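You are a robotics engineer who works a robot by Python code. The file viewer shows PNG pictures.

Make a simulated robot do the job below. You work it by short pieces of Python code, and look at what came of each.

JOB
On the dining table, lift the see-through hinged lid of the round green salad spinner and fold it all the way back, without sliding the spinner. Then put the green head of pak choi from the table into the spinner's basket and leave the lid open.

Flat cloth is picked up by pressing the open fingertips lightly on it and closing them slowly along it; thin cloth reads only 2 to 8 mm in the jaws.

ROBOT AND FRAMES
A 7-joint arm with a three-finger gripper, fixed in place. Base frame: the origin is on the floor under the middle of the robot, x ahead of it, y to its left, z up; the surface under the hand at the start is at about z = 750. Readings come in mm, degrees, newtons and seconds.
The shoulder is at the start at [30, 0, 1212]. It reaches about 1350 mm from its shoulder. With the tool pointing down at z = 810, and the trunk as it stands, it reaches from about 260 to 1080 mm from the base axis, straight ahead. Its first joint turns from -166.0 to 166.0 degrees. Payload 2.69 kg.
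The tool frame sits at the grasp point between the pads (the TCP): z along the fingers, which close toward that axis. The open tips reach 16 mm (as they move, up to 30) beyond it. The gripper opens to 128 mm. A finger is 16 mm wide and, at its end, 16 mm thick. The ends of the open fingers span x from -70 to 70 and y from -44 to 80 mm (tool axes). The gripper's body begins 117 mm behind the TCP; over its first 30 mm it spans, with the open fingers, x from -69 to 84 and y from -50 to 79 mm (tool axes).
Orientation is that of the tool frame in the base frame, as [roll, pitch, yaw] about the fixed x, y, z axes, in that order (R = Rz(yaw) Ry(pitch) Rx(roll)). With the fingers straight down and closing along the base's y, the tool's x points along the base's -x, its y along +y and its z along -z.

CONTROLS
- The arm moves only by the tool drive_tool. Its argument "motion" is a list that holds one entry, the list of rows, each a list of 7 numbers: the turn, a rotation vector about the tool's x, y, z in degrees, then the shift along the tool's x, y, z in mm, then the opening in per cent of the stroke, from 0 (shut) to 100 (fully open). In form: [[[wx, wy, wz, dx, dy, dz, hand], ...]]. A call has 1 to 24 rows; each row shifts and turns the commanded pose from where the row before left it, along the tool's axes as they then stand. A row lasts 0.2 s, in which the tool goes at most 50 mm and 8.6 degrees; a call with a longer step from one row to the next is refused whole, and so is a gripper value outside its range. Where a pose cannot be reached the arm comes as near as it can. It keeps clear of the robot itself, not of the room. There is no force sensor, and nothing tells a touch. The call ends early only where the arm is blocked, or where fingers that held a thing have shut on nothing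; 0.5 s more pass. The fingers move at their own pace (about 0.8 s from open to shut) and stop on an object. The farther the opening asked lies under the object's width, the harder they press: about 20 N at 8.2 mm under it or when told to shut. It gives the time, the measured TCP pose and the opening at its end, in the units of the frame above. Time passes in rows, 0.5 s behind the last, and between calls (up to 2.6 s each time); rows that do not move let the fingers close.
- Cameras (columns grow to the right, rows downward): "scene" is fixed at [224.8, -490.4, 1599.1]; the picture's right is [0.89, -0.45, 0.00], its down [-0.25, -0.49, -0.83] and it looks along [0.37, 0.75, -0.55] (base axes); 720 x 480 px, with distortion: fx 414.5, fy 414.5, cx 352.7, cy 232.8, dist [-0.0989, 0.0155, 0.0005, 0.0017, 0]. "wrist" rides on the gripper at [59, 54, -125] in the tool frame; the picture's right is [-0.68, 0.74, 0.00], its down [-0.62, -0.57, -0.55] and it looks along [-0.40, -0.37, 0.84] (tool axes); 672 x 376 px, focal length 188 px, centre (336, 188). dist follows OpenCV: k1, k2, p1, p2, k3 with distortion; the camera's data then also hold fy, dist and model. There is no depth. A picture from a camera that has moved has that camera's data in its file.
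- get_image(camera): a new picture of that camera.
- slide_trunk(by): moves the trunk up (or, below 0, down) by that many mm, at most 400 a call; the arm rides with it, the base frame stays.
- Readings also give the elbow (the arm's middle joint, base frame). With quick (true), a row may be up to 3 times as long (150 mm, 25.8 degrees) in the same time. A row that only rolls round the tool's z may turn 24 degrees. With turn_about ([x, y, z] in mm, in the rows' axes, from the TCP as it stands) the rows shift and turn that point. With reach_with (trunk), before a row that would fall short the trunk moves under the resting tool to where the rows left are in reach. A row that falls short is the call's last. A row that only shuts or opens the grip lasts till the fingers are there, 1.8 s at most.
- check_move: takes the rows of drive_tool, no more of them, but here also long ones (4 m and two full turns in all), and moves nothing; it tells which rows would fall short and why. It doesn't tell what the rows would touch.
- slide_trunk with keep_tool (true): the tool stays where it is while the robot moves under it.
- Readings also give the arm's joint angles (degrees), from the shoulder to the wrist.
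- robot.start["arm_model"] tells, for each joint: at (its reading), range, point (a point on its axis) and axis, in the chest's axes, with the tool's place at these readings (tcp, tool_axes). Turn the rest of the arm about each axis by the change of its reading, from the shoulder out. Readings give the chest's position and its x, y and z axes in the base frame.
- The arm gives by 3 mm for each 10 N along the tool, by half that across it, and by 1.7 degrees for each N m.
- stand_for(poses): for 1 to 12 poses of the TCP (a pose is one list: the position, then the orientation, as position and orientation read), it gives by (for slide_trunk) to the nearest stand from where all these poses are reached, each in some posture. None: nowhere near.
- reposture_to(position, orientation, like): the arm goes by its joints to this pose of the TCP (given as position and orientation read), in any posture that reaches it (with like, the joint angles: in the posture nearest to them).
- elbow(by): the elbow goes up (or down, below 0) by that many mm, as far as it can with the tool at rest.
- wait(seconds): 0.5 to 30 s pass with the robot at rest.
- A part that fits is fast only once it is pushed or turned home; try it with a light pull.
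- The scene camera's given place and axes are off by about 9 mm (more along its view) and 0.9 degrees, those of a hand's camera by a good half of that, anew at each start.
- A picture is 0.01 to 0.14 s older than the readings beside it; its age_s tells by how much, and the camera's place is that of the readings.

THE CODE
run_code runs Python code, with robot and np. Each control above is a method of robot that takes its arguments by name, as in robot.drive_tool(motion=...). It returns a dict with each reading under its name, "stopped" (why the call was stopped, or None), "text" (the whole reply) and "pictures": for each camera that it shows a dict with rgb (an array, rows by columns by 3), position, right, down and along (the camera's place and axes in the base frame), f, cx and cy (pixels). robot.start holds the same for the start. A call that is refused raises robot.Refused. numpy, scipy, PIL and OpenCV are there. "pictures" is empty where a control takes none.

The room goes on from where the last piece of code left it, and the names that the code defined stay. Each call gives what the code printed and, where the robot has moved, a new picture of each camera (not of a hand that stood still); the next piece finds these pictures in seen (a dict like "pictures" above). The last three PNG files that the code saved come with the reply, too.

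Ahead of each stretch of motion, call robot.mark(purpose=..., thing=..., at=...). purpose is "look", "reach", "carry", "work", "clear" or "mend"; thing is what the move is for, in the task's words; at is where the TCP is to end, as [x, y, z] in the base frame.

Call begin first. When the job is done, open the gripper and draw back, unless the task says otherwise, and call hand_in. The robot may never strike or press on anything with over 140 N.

Request:
begin()

```text
The code runs in /workdir/runs/start0.
time_s: 0.0
position: [491.9, 495.3, 1371.3]
orientation: [-179.9, 0.0, 180.0]
width: 128.1
joint angles: [-47.0, 5.5, 16.5, 81.3, 0.0, 76.8, 47.0]
elbow: [146.8, 122.8, 1726.8]
trunk travel left (down, up): [-159.0, 191.0]
chest position: [-0.2, -0.7, 1211.1]
chest axes: [[1.0, 0.0, -0.0001], [0.0, 1.0, -0.0001], [0.0001, 0.0001, 1.0]]
at 0 s; pictures: scene, wrist
```

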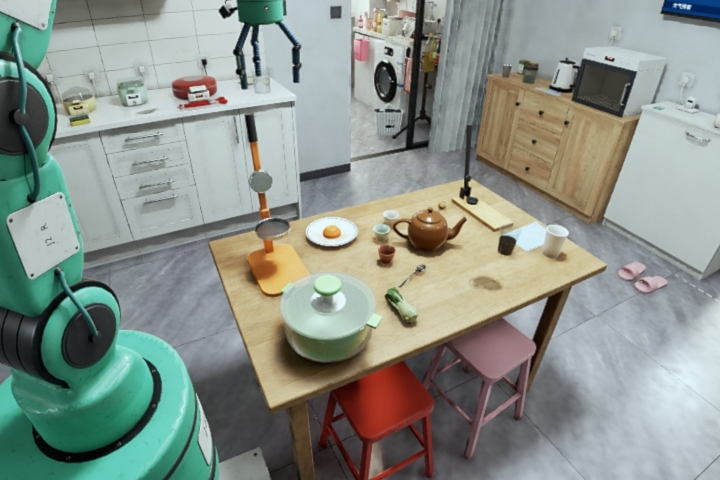

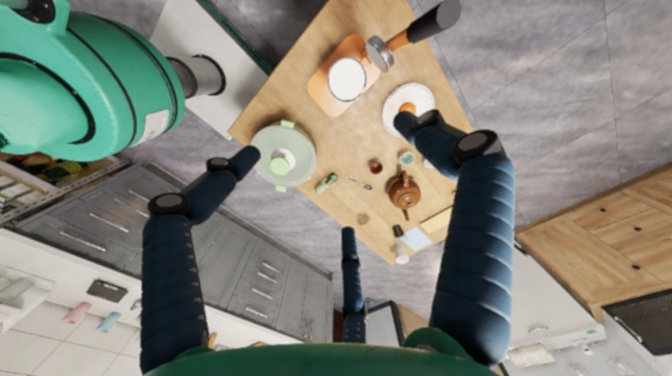

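```python
from PIL import Image
import cv2
s=robot.start
print({k:v for k,v in s.items() if k not in('pictures',)})
for c,p in s['pictures'].items():
    print(c,{k:v for k,v in p.items() if k!='rgb'})
def crop(p,box,sc,name):
    im=Image.fromarray(p['rgb']).crop(box); im=im.resize((im.width*sc,im.height*sc),Image.BICUBIC); im.save(name)
crop(s['pictures']['scene'],(260,250,440,380),6,'a.png')
crop(s['pictures']['wrist'],(235,105,375,205),8,'b.png')
```

```text
{'stopped': None, 'text': 'time_s: 0.0\nposition: [491.9, 495.3, 1371.3]\norientation: [-179.9, 0.0, 180.0]\nwidth: 128.1\njoint angles: [-47.0, 5.5, 16.5, 81.3, 0.0, 76.8, 47.0]\nelbow: [146.8, 122.8, 1726.8]\ntrunk travel left (down, up): [-159.0, 191.0]\nchest position: [-0.2, -0.7, 1211.1]\nchest axes: [[1.0, 0.0, -0.0001], [0.0, 1.0, -0.0001], [0.0001, 0.0001, 1.0]]', 'time_s': 0.0, 'position': [491.9, 495.3, 1371.3], 'orientation': [-179.9, 0.0, 180.0], 'width': 128.1, 'joint angles': [-47.0, 5.5, 16.5, 81.3, 0.0, 76.8, 47.0], 'elbow': [146.8, 122.8, 1726.8], 'trunk travel left (down, up)': [-159.0, 191.0], 'chest position': [-0.2, -0.7, 1211.1], 'chest axes': [[1.0, 0.0, -0.0001], [0.0, 1.0, -0.0001], [0.0001, 0.0001, 1.0]], 'arm_model': {'at': [-46.99, 5.5, 16.48, 81.26, 0.0, 76.75, 47.0], 'range': [[-164.0, 164.0], [-84.0, 118.0], [-26.0, 95.0], [2.0, 147.0], [-164.0, 164.0], [-115.0, 115.0], [-172.0, 172.0]], 'point': [[29.9, -0.1, -177.7], [29.9, -0.1, 0.3], [47.9, 19.2, 274.6], [146.8, 125.1, 513.3], [261.9, 248.6, 519.9], [491.6, 494.9, 440.6], [491.6, 494.9, 370.6]], 'axis': [[0.0001, 0.0001, -1.0], [-0.7313, 0.6821, 0.0], [-0.7313, 0.6821, 0.0], [-0.7313, 0.6821, 0.0], [0.6639, 0.7119, -0.229], [-0.7313, 0.6821, 0.0], [0.0002, 0.0001, -1.0]], 'slides': [False, False, False, False, False, False, False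], 'tcp': [491.6, 494.9, 160.6], 'tool_axes': [[-1.0, 0.0001, -0.0002], [0.0001, 1.0, 0.0001], [0.0002, 0.0001, -1.0]]}}
scene {'position': array([ 224.8, -490.4, 1599.1]), 'right': array([ 0.8943, -0.4474,  0.    ]), 'down': array([-0.2474, -0.4945, -0.8332]), 'along': array([ 0.3728,  0.7452, -0.5529]), 'f': 414.5, 'cx': 352.7, 'cy': 232.8, 'fy': 414.5, 'dist': array([-0.0989,  0.0155,  0.0005,  0.0017,  0.    ]), 'model': 'radial', 'age_s': 0.03}
wrist {'position': array([ 433. ,  548.7, 1496.5]), 'right': array([ 0.6758,  0.7371, -0.0016]), 'down': array([ 0.6167, -0.5641,  0.5492]), 'along': array([ 0.4038, -0.3721, -0.8358]), 'f': 187.7, 'cx': 336.0, 'cy': 188.0, 'age_s': 0.023}
at 0 s; pictures: a.png, b.png
```

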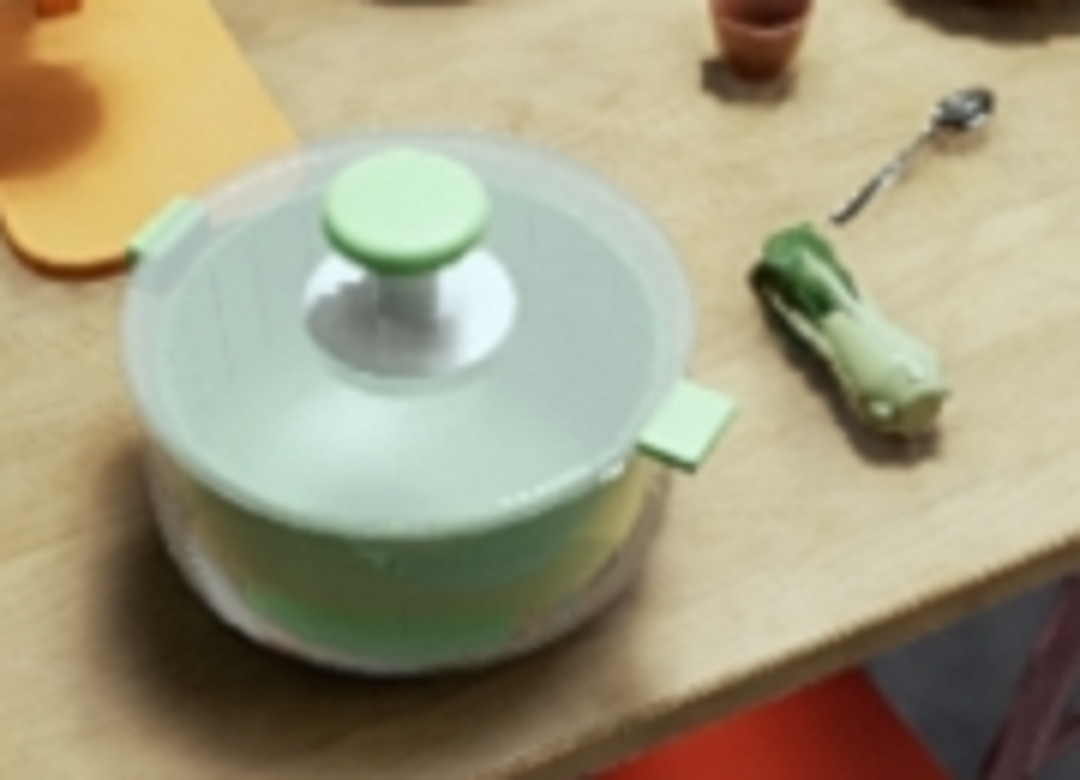

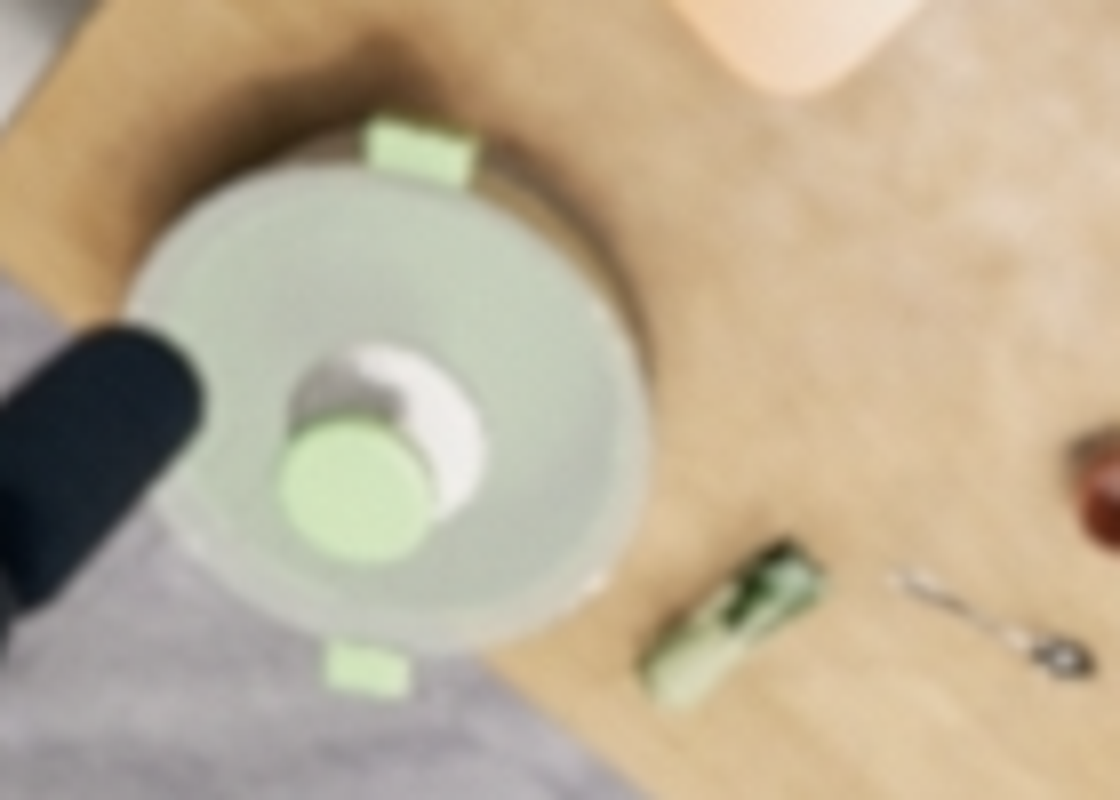

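```python
from scipy.spatial.transform import Rotation as Rot
def ray(p,u,v):
    if 'dist' in p:
        K=np.array([[p['f'],0,p['cx']],[0,p['fy'],p['cy']],[0,0,1]])
        x,y=cv2.undistortPoints(np.array([[[u,v]]],float),K,np.array(p['dist'],float))[0,0]
    else: x,y=(u-p['cx'])/p['f'],(v-p['cy'])/p['f']
    d=x*np.array(p['right'])+y*np.array(p['down'])+np.array(p['along'])
    return np.array(p['position'],float),d/np.linalg.norm(d)
def proj(p,X):
    X=np.atleast_2d(X).astype(float)-p['position']
    z=X@p['along'];x=X@p['right']/z;y=X@p['down']/z
    if 'dist' in p:
        k1,k2,p1,p2,k3=p['dist'];r=x*x+y*y;g=1+k1*r+k2*r*r+k3*r**3
        x,y=x*g+2*p1*x*y+p2*(r+2*x*x),y*g+p1*(r+2*y*y)+2*p2*x*y
    return np.c_[x*p['f']+p['cx'],y*p['f']+p['cy']]
def atz(p,u,v,z):
    o,d=ray(p,u,v);return o+d*(z-o[2])/d[2]
def tri(*rs):
    A=np.zeros((3,3));b=np.zeros(3)
    for o,d in rs:
        M=np.eye(3)-np.outer(d,d);A+=M;b+=M@o
    X=np.linalg.solve(A,b)
    return X.round(1),[round(np.linalg.norm(np.cross(X-o,d)),1) for o,d in rs]
S0=s['pictures']['scene'];W0=s['pictures']['wrist']
sa=lambda u,v:(260+u/6-.5,250+v/6-.5)
wb=lambda u,v:(235+u/8-.5,105+v/8-.5)
for n,a,b in [('knob',(405,203),(355,492)),('tab',(688,422),(367,670)),('hinge',(165,232),(420,152)),('disc',(410,305),(388,440)),('lidc',(408,332),(385,405)),('pakleaf',(790,250),(800,565)),('pakroot',(915,410),(665,690)),('spoon',(963,110),(1065,657)),('spoonend',(835,220),(895,575))]:
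    print(n,tri(ray(S0,*sa(*a)),ray(W0,*wb(*b))))
for n,a,b in [('corner',(270,408),(228,132)),('egg',(331,231),(407,109))]:
    print(n,tri(ray(S0,*a),ray(W0,*b)))
for c in [(270,408),(209,242),(607,265),(470,179)]: print(atz(S0,*c,750))
```

```text
knob (array([511.1, 222.7, 943.9]), [np.float64(0.8), np.float64(0.8)])
tab (array([583.7, 115. , 884.9]), [np.float64(0.9), np.float64(0.9)])
hinge (array([440.7, 324.7, 876.7]), [np.float64(1.7), np.float64(1.7)])
disc (array([511.8, 221.8, 889.2]), [np.float64(0.1), np.float64(0.1)])
lidc (array([506.6, 223.9, 872.3]), [np.float64(4.3), np.float64(4.3)])
pakleaf (array([726.5, 272.8, 790.4]), [np.float64(5.3), np.float64(5.3)])
pakroot (array([730.8, 159.8, 785.1]), [np.float64(0.2), np.float64(0.2)])
spoon (array([876.1, 339.1, 777.4]), [np.float64(3.3), np.float64(3.3)])
spoonend (array([772.7, 300.5, 771.1]), [np.float64(3.4), np.float64(3.4)])
corner (array([304.6,  83.9, 756.4]), [np.float64(3.2), np.float64(3.2)])
egg (array([701.9, 643.6, 790.1]), [np.float64(4.1), np.float64(4.1)])
[302.0847371   89.03451482 750.        ]
[303.34231457 833.76221512 750.        ]
[1486.80169029   86.49295934  750.        ]
[1488.37562646  815.17558857  750.        ]
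at 0 s; pictures: none, as the robot has not moved
```

```python
crop(S0,(200,0,330,110),8,'a.png')
crop(S0,(220,100,340,310),5,'b.png')
crop(W0,(290,0,480,130),6,'c.png')
for n,a,b in [('rodtop',(249,116),(449,12)),('lens',(260,181),(378,55)),('ring',(272,228),(347,78))]:
    print(n,tri(ray(S0,*a),ray(W0,*b)))
for c in [(247,256),(266,295),(311,275),(290,243)]: print(atz(S0,*c,765))
```

```text
rodtop (array([ 476.1,  664.6, 1236.2]), [np.float64(1.7), np.float64(1.7)])
lens (array([ 473.9,  618.9, 1052. ]), [np.float64(1.9), np.float64(1.9)])
ring (array([473.6, 549.5, 925.4]), [np.float64(0.2), np.float64(0.2)])
[404.10637629 666.96084003 765.        ]
[405.31770323 449.35363607 765.        ]
[561.30003588 477.01976434 765.        ]
[560.79757782 674.51362027 765.        ]
at 0 s; pictures: a.png, b.png, c.png
```

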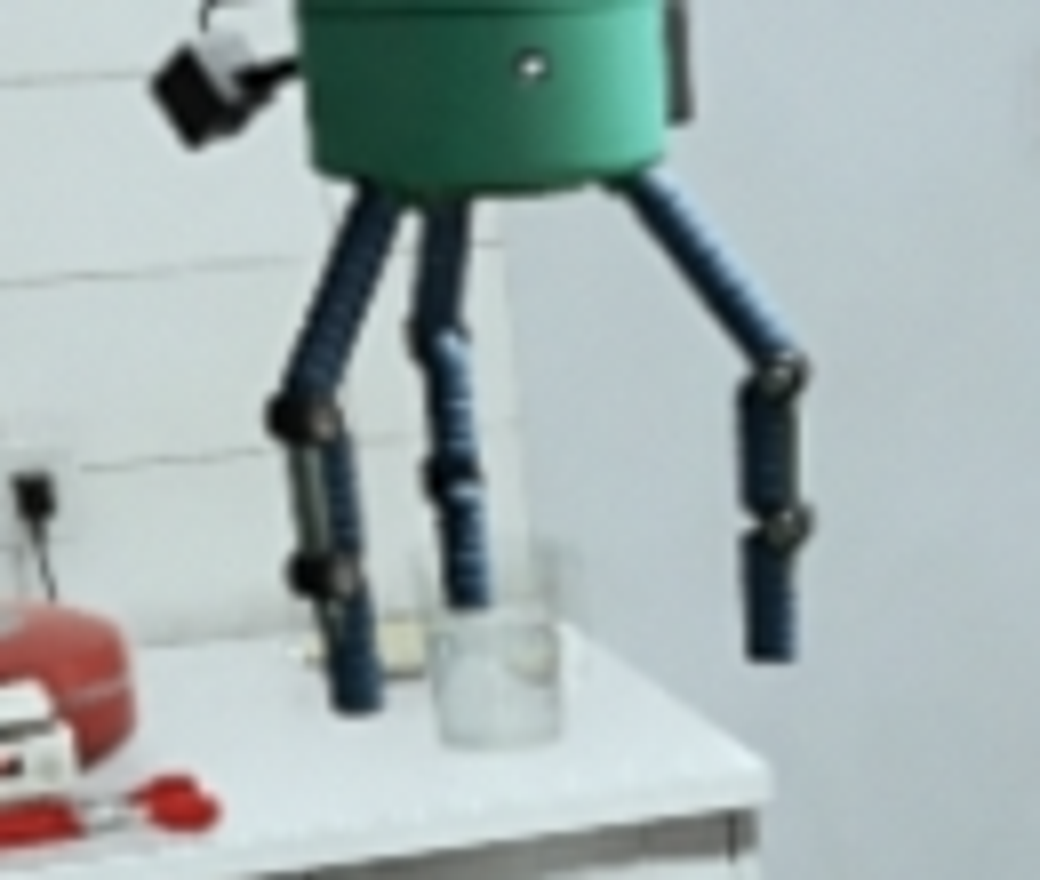

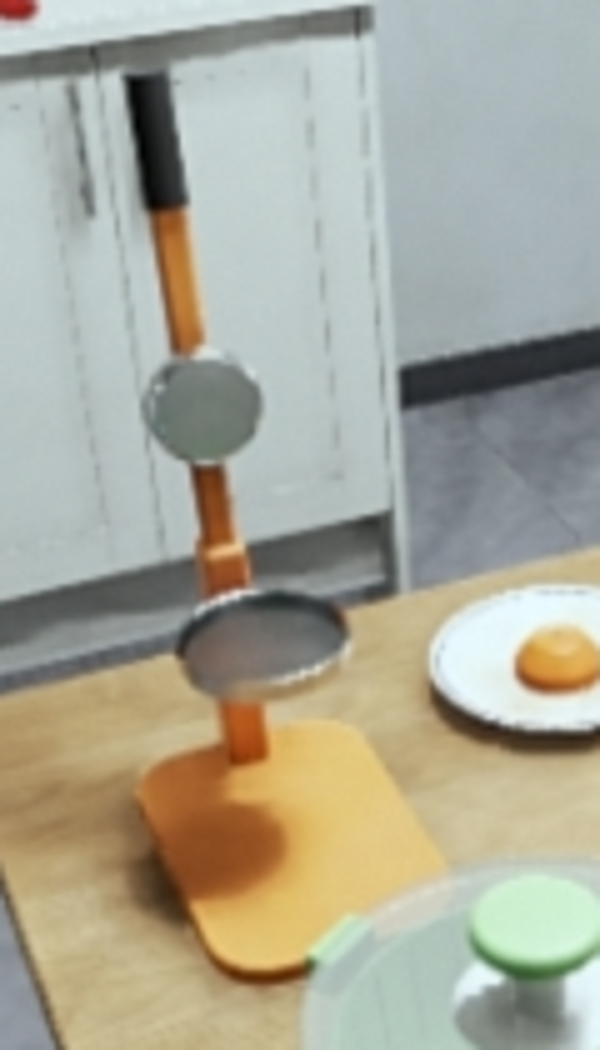

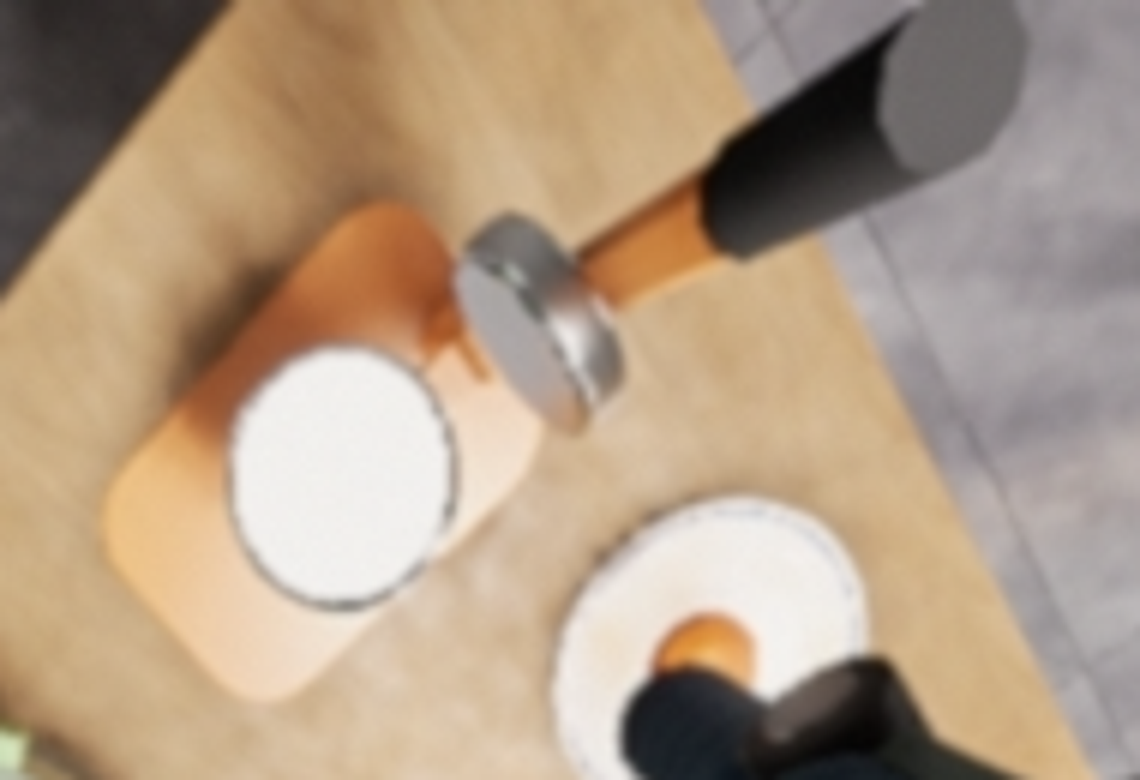

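```python
np.set_printoptions(precision=1,suppress=True,linewidth=150)
P=[atz(S0,*sa(*c),886) for c in [(686,378),(738,405),(697,462),(640,440)]]
print(np.array(P),[np.linalg.norm(P[i]-P[(i+1)%4]) for i in range(4)])
P=[atz(W0,*wb(*c),886) for c in [(328,640),(410,652),(408,697),(325,687)]];print(np.array(P))
P=[atz(W0,*wb(*c),880) for c in [(372,118),(478,142),(468,188),(365,162)]];print(np.array(P))
P=[atz(S0,*sa(*c),880) for c in [(130,248),(180,198),(203,207),(152,258)]];print(np.array(P))
P=np.array([atz(S0,*sa(*c),884) for c in [(122,320),(408,130),(695,320),(408,530),(200,470),(620,462),(230,180),(590,180)]]);print(P,np.linalg.norm(P[:,:2]-[511,222],axis=1))
am=s['arm_model'];q0=np.array(am['at']);rng=np.array(am['range'])
def fk(q,chest=np.array(s['chest position'])):
    R=np.eye(3);t=np.zeros(3);pts=[]
    for i in range(7):
        a=np.array(am['axis'][i]);p=np.array(am['point'][i]);pts.append(R@p+t+chest)
        Ri=Rot.from_rotvec(a/np.linalg.norm(a)*np.radians(q[i]-q0[i])).as_matrix()
        t=t+R@(p-Ri@p);R=R@Ri
    return R@np.array(am['tcp'])+t+chest,R@np.array(am['tool_axes']).T,np.array(pts)
from scipy.optimize import least_squares
def ik(p,R,qi):
    def f(q):
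        pp,RR,_=fk(q);return np.r_[pp-p,Rot.from_matrix(RR.T@R).as_rotvec()*300,(q-qi)*0.01]
    r=least_squares(f,np.clip(qi,rng[:,0]+.1,rng[:,1]-.1),bounds=(rng[:,0],rng[:,1]));return r.x,np.linalg.norm(r.fun[:6])
def Rof(az,pitch):
    u=np.array([np.cos(np.radians(az)),np.sin(np.radians(az)),0]);Z=np.array([0,0,1.]);c,sn=np.cos(np.radians(pitch)),np.sin(np.radians(pitch))
    z=c*u-sn*Z;y=sn*u+c*Z;return np.c_[np.cross(y,z),y,z]
az=124.3;u=np.array([np.cos(np.radians(az)),np.sin(np.radians(az)),0]);Z=np.array([0,0,1.]);H=np.array([441,325,877.])
for off in (10,20):
  q=q0.copy()
  for th in [130,110,90,60,30,10,0]:
    p=H+275*(-np.cos(np.radians(th))*u+np.sin(np.radians(th))*Z)
    q,e=ik(p,Rof(az,off+th*(1-off/70)),q);print(th,p,q,round(e,1))
  R=Rof(az,off);q,e=ik(p-80*R[:,2],R,q);print('pre',q,e,fk(q)[2][[3,5]])
# fingertips in the scene picture
R0=Rot.from_euler('xyz',s['orientation'],degrees=True).as_matrix()
for a in (90,210,330):
    X=np.array(s['position'])+R0@[72*np.cos(np.radians(a)),72*np.sin(np.radians(a)),16]
    print(a,(proj(S0,X)[0]+.5-[200,0])*8,proj(W0,X))
```

```text
[[595.3 136.  886. ]
 [606.4 113.4 886. ]
 [576.8  93.8 886. ]
 [562.5 114.1 886. ]] [np.float64(25.20110097069699), np.float64(35.56298531894257), np.float64(24.7876554103276), np.float64(39.42643889742082)]
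[[559.  116.1 886. ]
 [590.  139.8 886. ]
 [606.1 118.4 886. ]
 [574.8  93.  886. ]]
[[421.  321.8 880. ]
 [455.5 345.7 880. ]
 [464.6 328.8 880. ]
 [429.9 306.2 880. ]]
[[420.9 317.9 880. ]
 [451.6 339.9 880. ]
 [458.7 329.6 880. ]
 [427.4 307.5 880. ]]
[[402.3 271.8 884. ]
 [560.1 334.2 884. ]
 [616.1 165.9 884. ]
 [462.9 113.6 884. ]
 [402.7 177.5 884. ]
 [551.  108.9 884. ]
 [474.6 337.1 884. ]
 [618.3 265.6 884. ]] [119.5 122.5 119.2 118.6 117.1 120.  120.7 115.8]
130 [ 341.4  471.  1087.7] [-68.8   8.6  31.6  96.5 -28.2  65.3  51.5] 0.0
110 [ 388.   402.7 1135.4] [-55.3  -3.1  30.2 104.6 -16.4  54.7  31.2] 0.0
90 [ 441.  325. 1152.] [-36.9  -8.6  30.6 107.7   3.7  50.2   0.2] 0.0
60 [ 518.5  211.4 1115.2] [-10.2  -1.6  35.5 101.4  30.   60.9 -42.6] 0.0
30 [ 575.2  128.3 1014.5] [  5.   20.5  38.   87.6  39.9  78.6 -63.9] 0.0
10 [593.6 101.3 924.8] [  9.3  38.8  37.8  76.3  43.3  90.8 -70.7] 0.0
0 [596.   97.8 877. ] [ 10.2  48.3  37.1  70.4  45.1  97.1 -72.9] 0.0
pre [ 14.2  52.3  33.1  64.5  42.  102.7 -70.1] 0.0003209777679839415 [[ 510.7 -122.9 1357.2]
 [ 795.8 -195.   939.5]]
130 [ 341.4  471.  1087.7] [-66.    5.3  31.8  98.6 -22.7  58.8  46. ] 0.0
110 [ 388.   402.7 1135.4] [-52.6  -4.5  30.4 105.4 -10.4  51.9  24.9] 0.0
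90 [ 441.  325. 1152.] [-35.3  -8.8  31.  107.6   7.4  50.3  -3.7] 0.0
60 [ 518.5  211.4 1115.2] [-10.8  -2.   35.3 101.7  28.9  59.9 -41.5] 0.0
30 [ 575.2  128.3 1014.5] [  3.8  17.7  38.1  89.3  37.9  73.9 -62.1] 0.0
10 [593.6 101.3 924.8] [  8.4  34.1  38.5  79.1  41.2  83.4 -69.4] 0.0
0 [596.   97.8 877. ] [  9.4  42.6  38.2  73.8  42.8  88.2 -72. ] 0.0
pre [ 13.4  45.2  34.5  68.9  39.3  94.  -69.4] 0.0002870141159034949 [[ 491.3 -111.2 1410.9]
 [ 786.6 -181.6 1000.1]]
90 [481.9 640.3] [[410.7 116. ]]
210 [785.8 689.1] [[351.2 232.7]]
330 [370.9 744.1] [[250.8 151.4]]
at 0 s; pictures: none, as the robot has not moved
```

```python
from scipy.spatial.transform import Slerp
st=dict(p=np.array(s['position']),R=R0,h=100.)
LOG=[]
def mkrows(poses,p=None,R=None):
    p=st['p'] if p is None else p;R=st['R'] if R is None else R;rows=[]
    for pp,RR,h in poses:
        rows.append([*map(float,np.degrees(Rot.from_matrix(R.T@RR).as_rotvec())),*map(float,R.T@(pp-p)),float(h)]);p,R=pp,RR
    return rows
def line(p1,R1,h1,n,p0=None,Ra=None,h0=None,ease=True):
    p0=st['p'] if p0 is None else p0;Ra=st['R'] if Ra is None else Ra;h0=st['h'] if h0 is None else h0
    sl=Slerp([0,1],Rot.from_matrix([Ra,R1]))
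    ts=prof(n) if ease else np.arange(1,n+1)/n
    return [(p0+(np.array(p1)-p0)*t,sl(min(t,1)).as_matrix(),h0+(h1-h0)*t) for t in ts]
def prof(n,k=2):
    w=np.array([min(1,(i+1)/(k+1),(n-i)/(k+1)) for i in range(n)]);return np.cumsum(w)/w.sum()
def run(poses,**kw):
    r=robot.drive_tool(motion=[mkrows(poses)],**kw)
    Rm=Rot.from_euler('xyz',r['orientation'],degrees=True).as_matrix()
    print(r['text']);print('err',np.array(r['position'])-poses[-1][0],np.degrees(Rot.from_matrix(poses[-1][1].T@Rm).as_rotvec()))
    if r['stopped']: st.update(p=np.array(r['position']),R=Rm,h=poses[-1][2])
    else: st.update(p=poses[-1][0],R=poses[-1][1],h=poses[-1][2])
    LOG.append(r);return r
Rpre=Rof(az,15);ppre=np.array([591,104,884.])-100*Rpre[:,2]
full=line(ppre,Rpre,35,10,ease=False)
pm,Rm_,hm=full[6]
poses=line(pm,Rm_,hm,13)
print(robot.check_move(motion=[mkrows(poses)])['text'])
robot.mark(purpose='reach',thing='tab of the salad spinner lid',at=[float(x) for x in ppre])
r=run(poses)
```

```text
every row is in reach
time_s: 3.5
position: [599.5, 167.4, 1048.8]
orientation: [127.1, -4.7, -155.4]
width: 68.5
joint angles: [2.6, 17.3, 37.5, 88.2, 45.0, 76.3, -52.0]
elbow: [362.3, -14.1, 1597.3]
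joints allow a turn about the tool's z of: [220.0, -120.0]
trunk travel left (down, up): [-159.0, 191.0]
chest position: [-0.2, -0.7, 1211.1]
chest axes: [[1.0, 0.0, -0.0001], [0.0, 1.0, 0.0], [0.0001, 0.0, 1.0]]
err [0.1 1.9 0.5] [-0.2 -0.  -0.2]
at 3 s; pictures: scene, wrist
```

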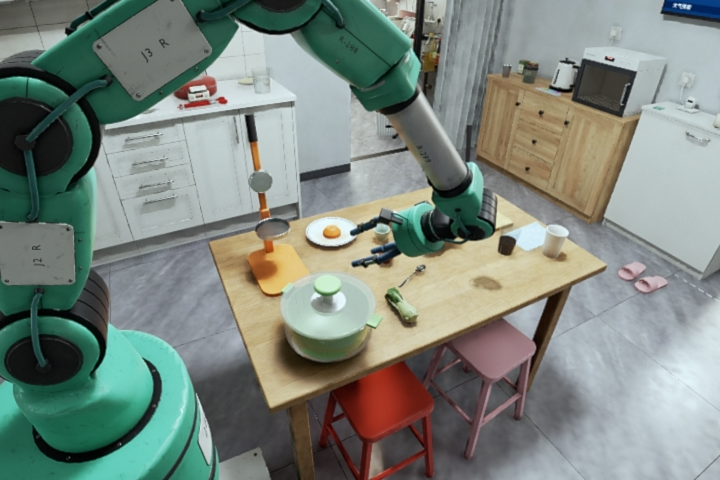

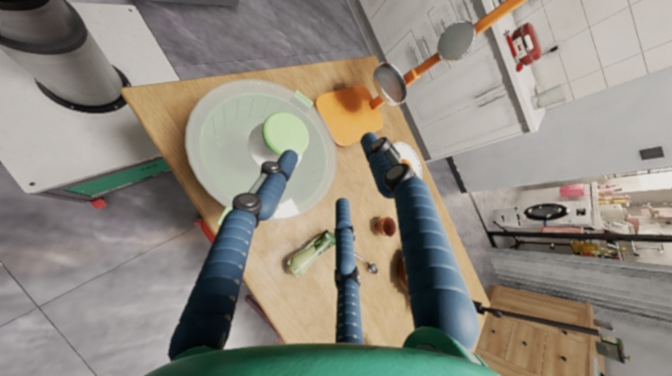

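```python
W1=seen['wrist'];S1=seen['scene']
def avg(cam,n=6):
    ps=[robot.get_image(camera=cam)['pictures'][cam] for _ in range(n)]
    p=dict(ps[-1]);p['rgb']=np.mean([x['rgb'] for x in ps],0).round().astype(np.uint8);return p
crop(W1,(175,70,345,240),6,'a.png')
crop(W1,(270,215,350,290),10,'b.png')
crop(S1,(335,195,455,285),8,'c.png')
print(proj(W1,[[511,222.7,944],[441,325,877],[584,115,885]]))
```

```text
[[293.5 123.8]
 [307.5  91.2]
 [239.7 214.9]]
at 3 s; pictures: a.png, b.png, c.png
```

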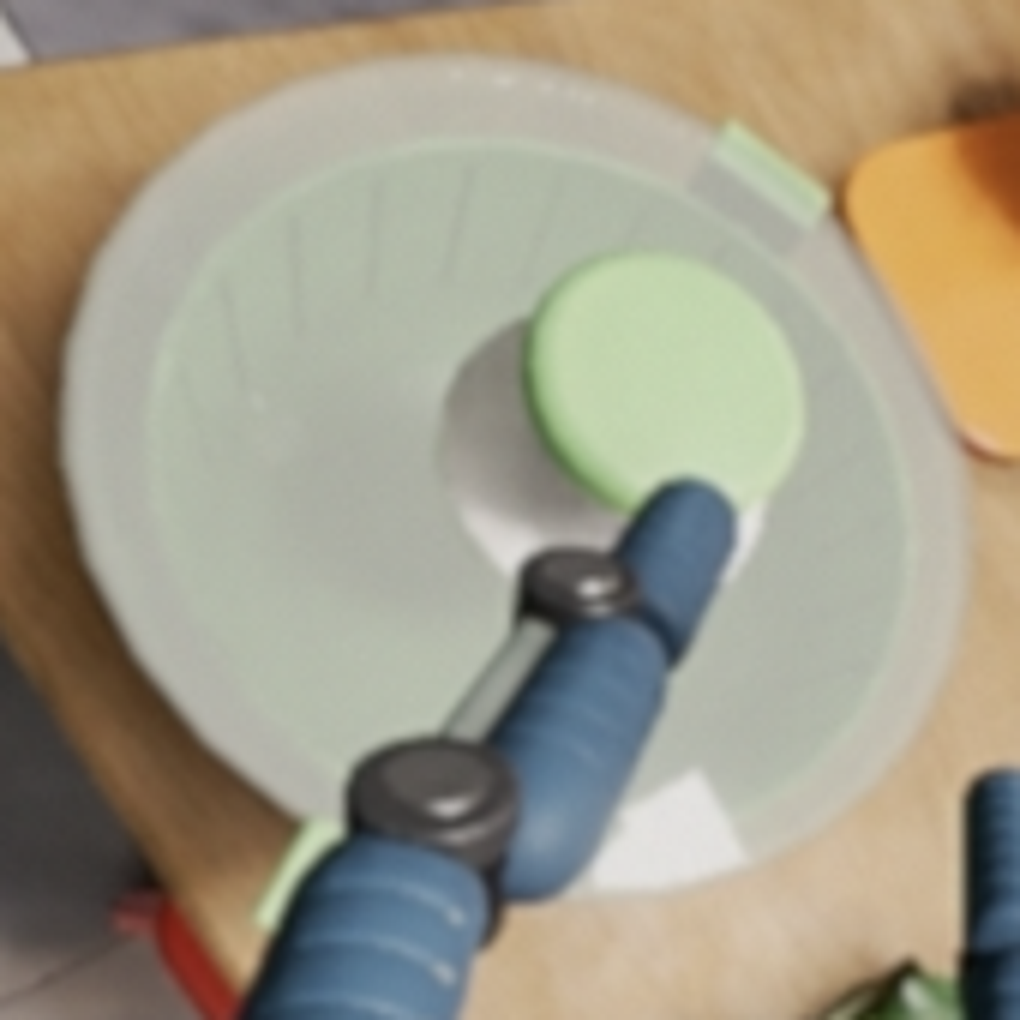

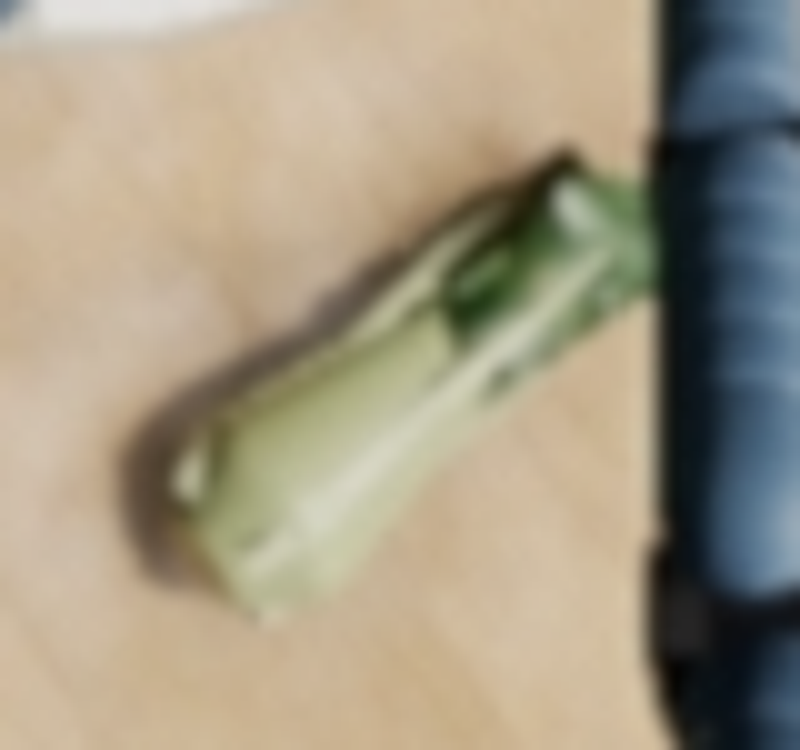

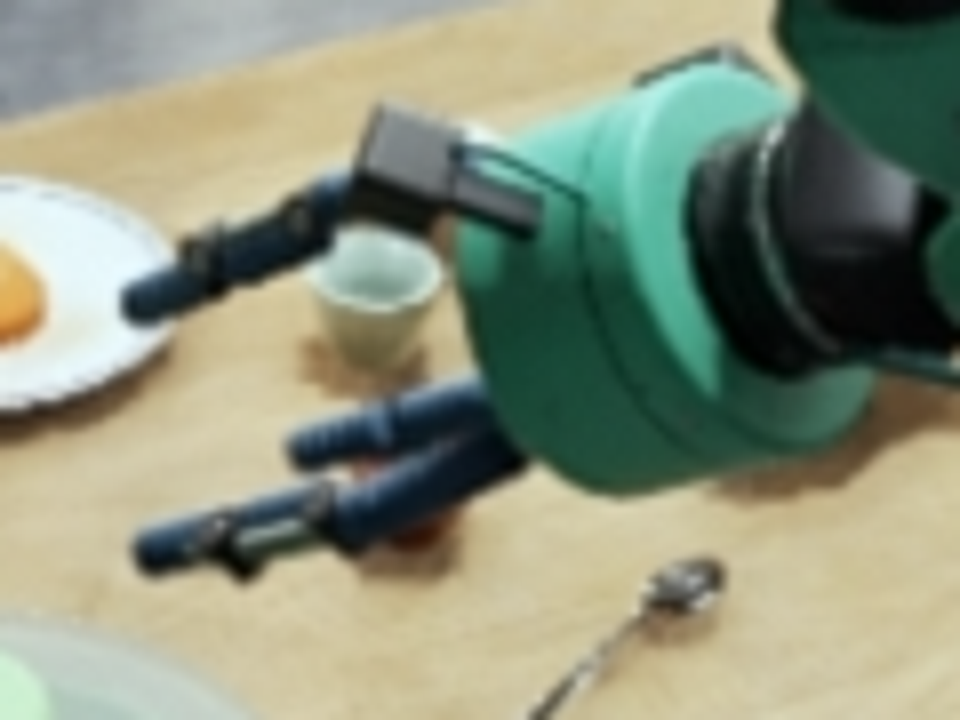

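```python
def cr(x0,y0,sc): return lambda u,v:(x0+u/sc-.5,y0+v/sc-.5)
w1a=cr(175,70,6);w1b=cr(270,215,10);s1c=cr(335,195,8);s0f=cr(200,0,8);s0b=cr(220,100,5);w0c=cr(290,0,6)
def pose(r): return np.array(r['position']),Rot.from_euler('xyz',r['orientation'],degrees=True).as_matrix()
def tipz(w): return 30-76+np.sqrt(76**2-((w-40)/2)**2)
def tip(r,a,dz=0):
    p,R=pose(r);w=r['width'];return p+R@[(w/2+8)*np.cos(np.radians(a)),(w/2+8)*np.sin(np.radians(a)),tipz(w)+dz]
def corr(p,x):
    d=x[:6] if 'dist' in p else x[6:12]
    B=np.c_[p['right'],p['down'],p['along']];q=dict(p);q['position']=p['position']+B@d[:3]
    B=B@Rot.from_rotvec(np.radians(d[3:])).as_matrix();q['right'],q['down'],q['along']=B.T;return q
r1=LOG[0]
OBS={'knob':[(S0,sa(405,203)),(W0,wb(355,492)),(W1,w1a(672,382))],
'hingeL':[(S0,sa(130,248)),(W0,wb(370,128)),(W1,w1a(733,120))],
'hingeR':[(S0,sa(180,198)),(W0,wb(476,152)),(W1,w1a(830,193))],
'tabFL':[(S0,sa(697,462)),(W0,wb(325,687)),(W1,w1a(255,915))],
'tabFR':[(S0,sa(738,405)),(W0,wb(408,697))],
'corner':[(S0,(270,407)),(W0,(228,132)),(W1,(122,88))],
'corner2':[(S0,(209,241.5)),(W1,(377,56))],
'spoon':[(S0,sa(963,110)),(W0,wb(1065,657)),(W1,(372,267))],
'lens':[(S0,s0b(202,410)),(W0,w0c(515,345)),(W1,(456,42))],
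'ring':[(S0,s0b(265,640)),(W0,w0c(342,477)),(W1,(390,84))],
}
KN=[(S0,s0f(465,603),tip(s,90,-1)),(S0,s0f(770,655),tip(s,210,-1)),(S0,s0f(357,706),tip(s,330,-1)),
(S1,s1c(135,303),tip(r1,90,-2)),(S1,s1c(300,452),tip(r1,210,-2)),(S1,s1c(148,553),tip(r1,330,-2)),
(W1,w1a(692,510),tip(r1,330,-2)),(W1,(342.5,202),tip(r1,210,-2)),(W1,(369,139),tip(r1,90,-2))]
ZK={'corner':750,'corner2':750}
def ba():
    global CX,PT
    names=list(OBS)
    x0=np.r_[np.zeros(12),np.concatenate([tri(*[ray(p,*uv) for p,uv in OBS[n]])[0] for n in names])]
    def f(x):
        res=[x[:12]/np.array([5,5,8,.55,.55,.55,3,3,4,.35,.35,.35])]
        for i,n in enumerate(names):
            X=x[12+3*i:15+3*i]
            for p,uv in OBS[n]: res.append((proj(corr(p,x),X)[0]-uv)/.7)
            if n in ZK: res.append([(X[2]-ZK[n])/4])
        for p,uv,X in KN: res.append((proj(corr(p,x),X)[0]-uv)/(.8 if 'dist' in p else 1.5))
        return np.concatenate(res)
    o=least_squares(f,x0,loss='soft_l1');CX=o.x[:12];print('cam',np.round(CX,2).tolist())
    PT={n:o.x[12+3*i:15+3*i] for i,n in enumerate(names)}
    for n in names: print(n,PT[n],[np.round(proj(corr(p,CX),PT[n])[0]-uv,1).tolist() for p,uv in OBS[n]])
    print([np.round(proj(corr(p,CX),X)[0]-uv,1).tolist() for p,uv,X in KN])
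ba()
```

```text
cam [4.32, 4.79, -3.95, -0.29, 0.19, -0.31, 2.86, 2.39, -9.34, -0.07, 0.17, -0.37]
knob [516.9 213.6 932.5] [[0.2, 0.8], [0.2, 0.4], [0.2, -0.3]]
hingeL [426.4 314.1 865.5] [[-0.1, -0.1], [0.9, 0.2], [-0.3, -0.2]]
hingeR [457.8 336.5 865.5] [[-0.0, -0.2], [-0.7, -0.3], [0.1, 0.3]]
tabFL [582.   85.  877.4] [[-0.2, -0.2], [0.2, -0.3], [-0.1, 0.2]]
tabFR [614.5 107.5 873.3] [[0.1, -0.1], [-0.1, -0.2]]
corner [306.9  75.8 748.6] [[0.1, -0.3], [-0.1, -0.4], [-0.2, 0.1]]
corner2 [307.3 810.1 749.8] [[-0.0, -0.6], [-0.5, 0.1]]
spoon [892.3 337.9 760.7] [[-0.1, 0.1], [0.2, 0.4], [-0.0, -0.1]]
lens [ 478.6  621.8 1034.2] [[0.3, -0.1], [1.0, 0.3], [-1.1, -1.5]]
ring [479.4 550.9 905.4] [[-0.7, 1.3], [0.8, 0.9], [0.2, -0.3]]
[[0.0, 0.1], [-0.3, -0.2], [-0.6, -0.1], [0.3, 0.2], [0.7, 0.1], [0.5, 0.1], [-0.1, 0.8], [-0.3, 0.2], [0.4, -0.2]]
at 3 s; pictures: none, as the robot has not moved
```

```python
F=np.array([598.2,96.2,872.5]);Rg=Rof(az,12)
pg=F+8.5*u-Rg@[0,6.3,21.5];ppre=pg-42*Rg[:,2];print(pg,ppre)
# gently curved path that keeps the fingers outside the tab
p0=st['p'];c=ppre-45*u+45*Z;sl=Slerp([0,1],Rot.from_matrix([st['R'],Rg]))
poses=[((1-t)**2*p0+2*t*(1-t)*c+t*t*ppre,sl(min(t,1)).as_matrix(),st['h']+(22-st['h'])*min(1,t*1.5)) for t in prof(9)]
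for p,R,h in poses:
    T=p+R@[0,-(h*.64+8)/2-8,30];print((T-F)@u,T[2])
print(robot.check_move(motion=[mkrows(poses)])['text'])
robot.mark(purpose='reach',thing='tab of the salad spinner lid',at=[float(x) for x in pg])
r2=run(poses)
W2=r2['pictures'].get('wrist') or robot.get_image(camera='wrist')['pictures']['wrist']
S2=r2['pictures'].get('scene') or robot.get_image(camera='scene')['pictures']['scene']
crop(W2,(270,100,400,220),8,'a.png');crop(S2,(345,290,435,360),10,'b.png')
```

```text
[606.   84.8 870.8] [629.2  50.8 879.5]
49.964369101772675 995.9796649567054
26.247897532623973 975.3996350736605
-2.6765827766777446 947.4690009612593
-23.645859140515913 923.041694727506
-36.68603197885188 902.0889516712645
-42.062938229222794 883.8787561355614
-39.86660783309589 867.6212317688527
-33.88312384432618 858.6250116071969
-29.53642686990441 854.6787814398003
every row is in reach
time_s: 5.7
position: [629.1, 51.1, 878.8]
orientation: [102.1, 0.1, -146.0]
width: 27.3
joint angles: [13.2, 50.0, 36.0, 65.4, 42.3, 99.3, -70.9]
elbow: [505.5, -113.8, 1364.2]
joints allow a turn about the tool's z of: [240.0, -100.0]
trunk travel left (down, up): [-159.0, 191.0]
chest position: [-0.1, -1.0, 1211.1]
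chest axes: [[1.0, 0.0, -0.0001], [0.0, 1.0, 0.0002], [0.0001, -0.0002, 1.0]]
err [-0.1  0.3 -0.7] [ 0.1 -0.3 -0. ]
at 6 s; pictures: scene, wrist, a.png, b.png
```

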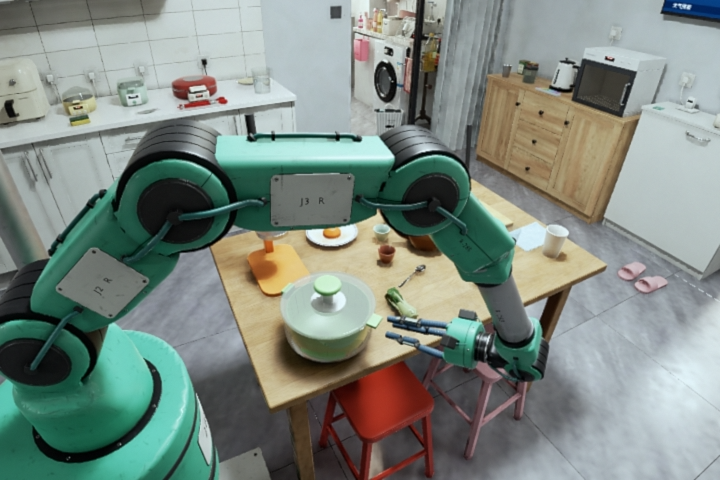

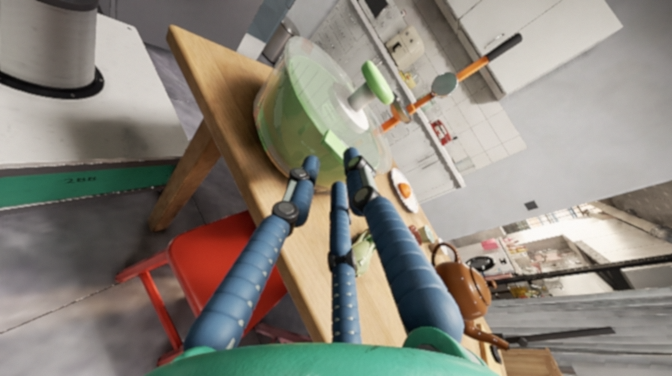

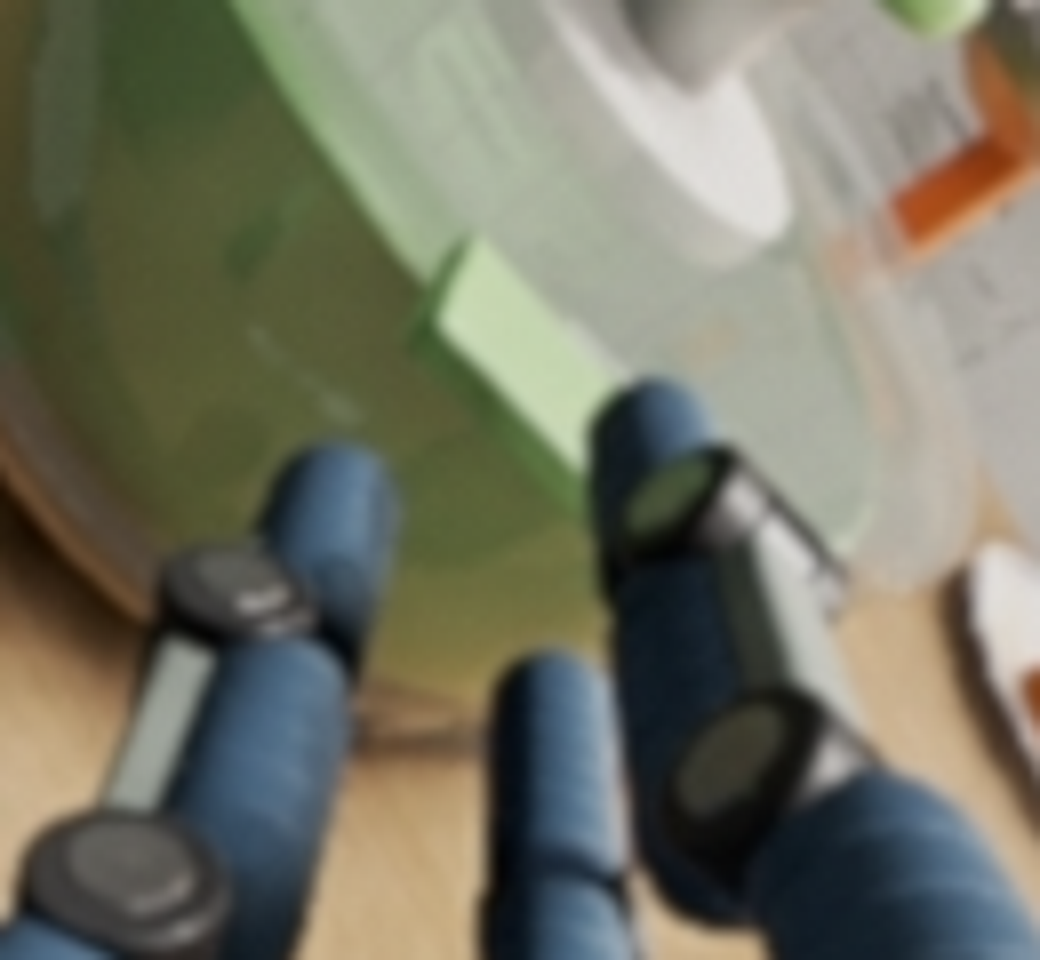

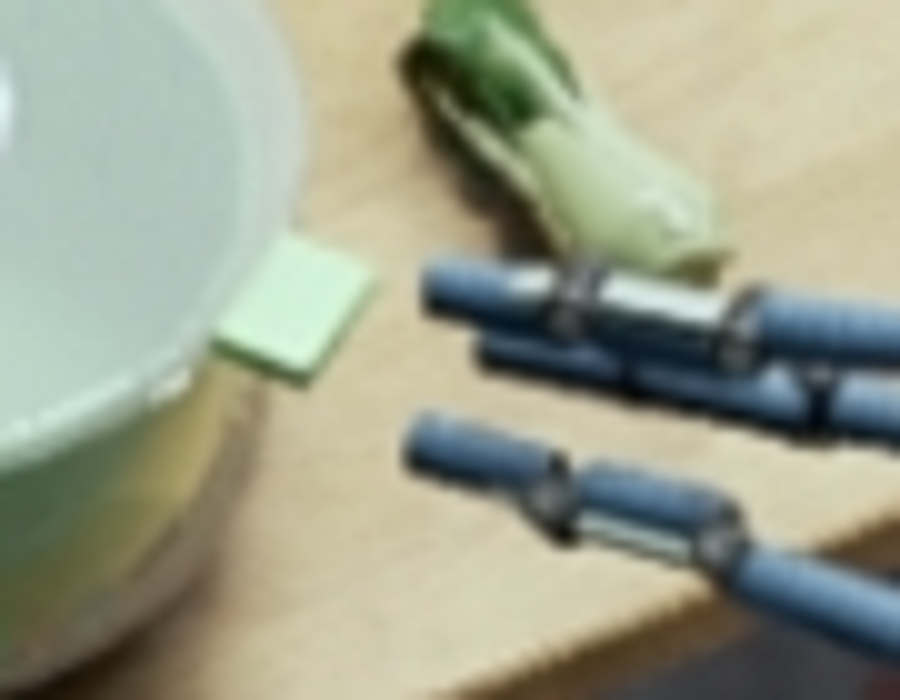

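```python
w2=cr(270,100,8);s2=cr(345,290,10)
OBS['tabFL']=[(S2,s2(305,372)),(W0,wb(325,687)),(W1,w1a(255,915)),(W2,w2(436,320))]
OBS['tabFLb']=[(S2,s2(305,390)),(W2,w2(410,343))]
OBS['tabBL']=[(S2,s2(215,332)),(W2,w2(478,237))]
OBS['tabFR']=[(S2,s2(378,272)),(W0,wb(408,697))]
OBS['corner'].append((W2,(170,24)))
OBS['lens'].append((W2,(444.5,84)))
KN+=[(S2,s2(430,285),tip(r2,90,-1)),(S2,s2(480,348),tip(r2,210,-1)),(S2,s2(413,440),tip(r2,330,-1)),
(W2,w2(342,480),tip(r2,330,-2)),(W2,w2(552,688),tip(r2,210,-2)),(W2,w2(650,412),tip(r2,90,-2))]
ba()
for n in ['tabFL','tabFLb','tabBL','tabFR']: print(n,Rg.T@(PT[n]-pg))
v=np.cross(Z,u)
def overlay(p,box,sc,name,polys):
    im=np.array(Image.fromarray(p['rgb']).crop(box).resize(((box[2]-box[0])*sc,(box[3]-box[1])*sc),Image.BICUBIC))
    for P in polys:
        q=((proj(corr(p,CX),np.array(P))+.5-box[:2])*sc).round().astype(np.int32);cv2.polylines(im,[q],False,(255,0,0),1)
    Image.fromarray(im).save(name)
def circ(c,r,a=np.array([1.,0,0]),b=np.array([0,1.,0])): return [np.array(c)+r*(np.cos(t)*a+np.sin(t)*b) for t in np.linspace(0,2*np.pi,60)]
C=PT['knob'].copy();C[2]=0
pol=[circ(C+872*Z,121),circ(C+750*Z,110)]
overlay(W2,(240,25,410,215),6,'a.png',pol+[circ(tip(r2,a),8,Rg[:,0],Rg[:,1]) for a in (90,210,330)])
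overlay(S2,(270,260,420,370),7,'b.png',pol+[circ(tip(r2,a),8,Rg[:,0],Rg[:,1]) for a in (90,210,330)])
overlay(W1,(175,70,345,240),6,'c.png',pol)
```

```text
cam [3.22, 3.96, -8.65, -0.39, 0.3, -0.32, 3.15, 3.16, -8.96, -0.06, 0.06, -0.32]
knob [517.2 213.2 931.9] [[0.2, 0.4], [0.5, 0.4], [0.0, -0.3]]
hingeL [426.4 313.7 864.3] [[-0.1, -0.4], [1.1, 0.0], [-0.6, -0.1]]
hingeR [457.9 336.1 864.4] [[0.0, -0.5], [-0.4, -0.4], [-0.1, 0.3]]
tabFL [582.1  84.6 872.5] [[0.1, 0.3], [0.8, -0.9], [-0.3, 0.0], [0.3, -0.0]]
tabFR [614.3 105.8 873. ] [[0.1, -0.1], [-0.1, -0.2]]
corner [305.4  72.1 747.5] [[0.1, 0.2], [-0.4, -0.2], [-2.9, 0.0], [1.1, 0.4]]
corner2 [307.5 808.7 749.1] [[0.0, -0.8], [-0.6, 0.0]]
spoon [892.8 336.5 759.4] [[-0.5, 0.0], [0.3, 0.4], [-0.2, 0.2]]
lens [ 479.4  621.6 1032.9] [[0.6, -0.0], [1.2, 0.3], [-1.3, -1.3], [-0.0, -0.1]]
ring [479.9 550.3 904.7] [[-0.6, 1.0], [0.9, 0.9], [0.1, -0.4]]
tabFLb [582.1  84.6 867.2] [[-0.0, 0.0], [0.0, -0.0]]
tabBL [568.6 105.  873.3] [[-0.0, 0.2], [0.1, 0.0]]
[[0.1, 0.2], [-0.3, -0.0], [-0.4, 0.1], [0.0, -0.2], [0.3, -0.4], [0.2, -0.4], [-0.2, 0.0], [-0.1, -0.5], [0.4, -1.2], [-0.0, 0.4], [0.1, -0.5], [0.1, 0.5], [-0.5, 1.4], [-0.3, 0.2], [0.1, 2.1]]
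tabFL [19.8  4.4 12.7]
tabFLb [19.8 -0.8 13.7]
tabBL [19.5 10.3 36.4]
tabFR [-18.7   4.8  12. ]
at 6 s; pictures: a.png, b.png, c.png
```

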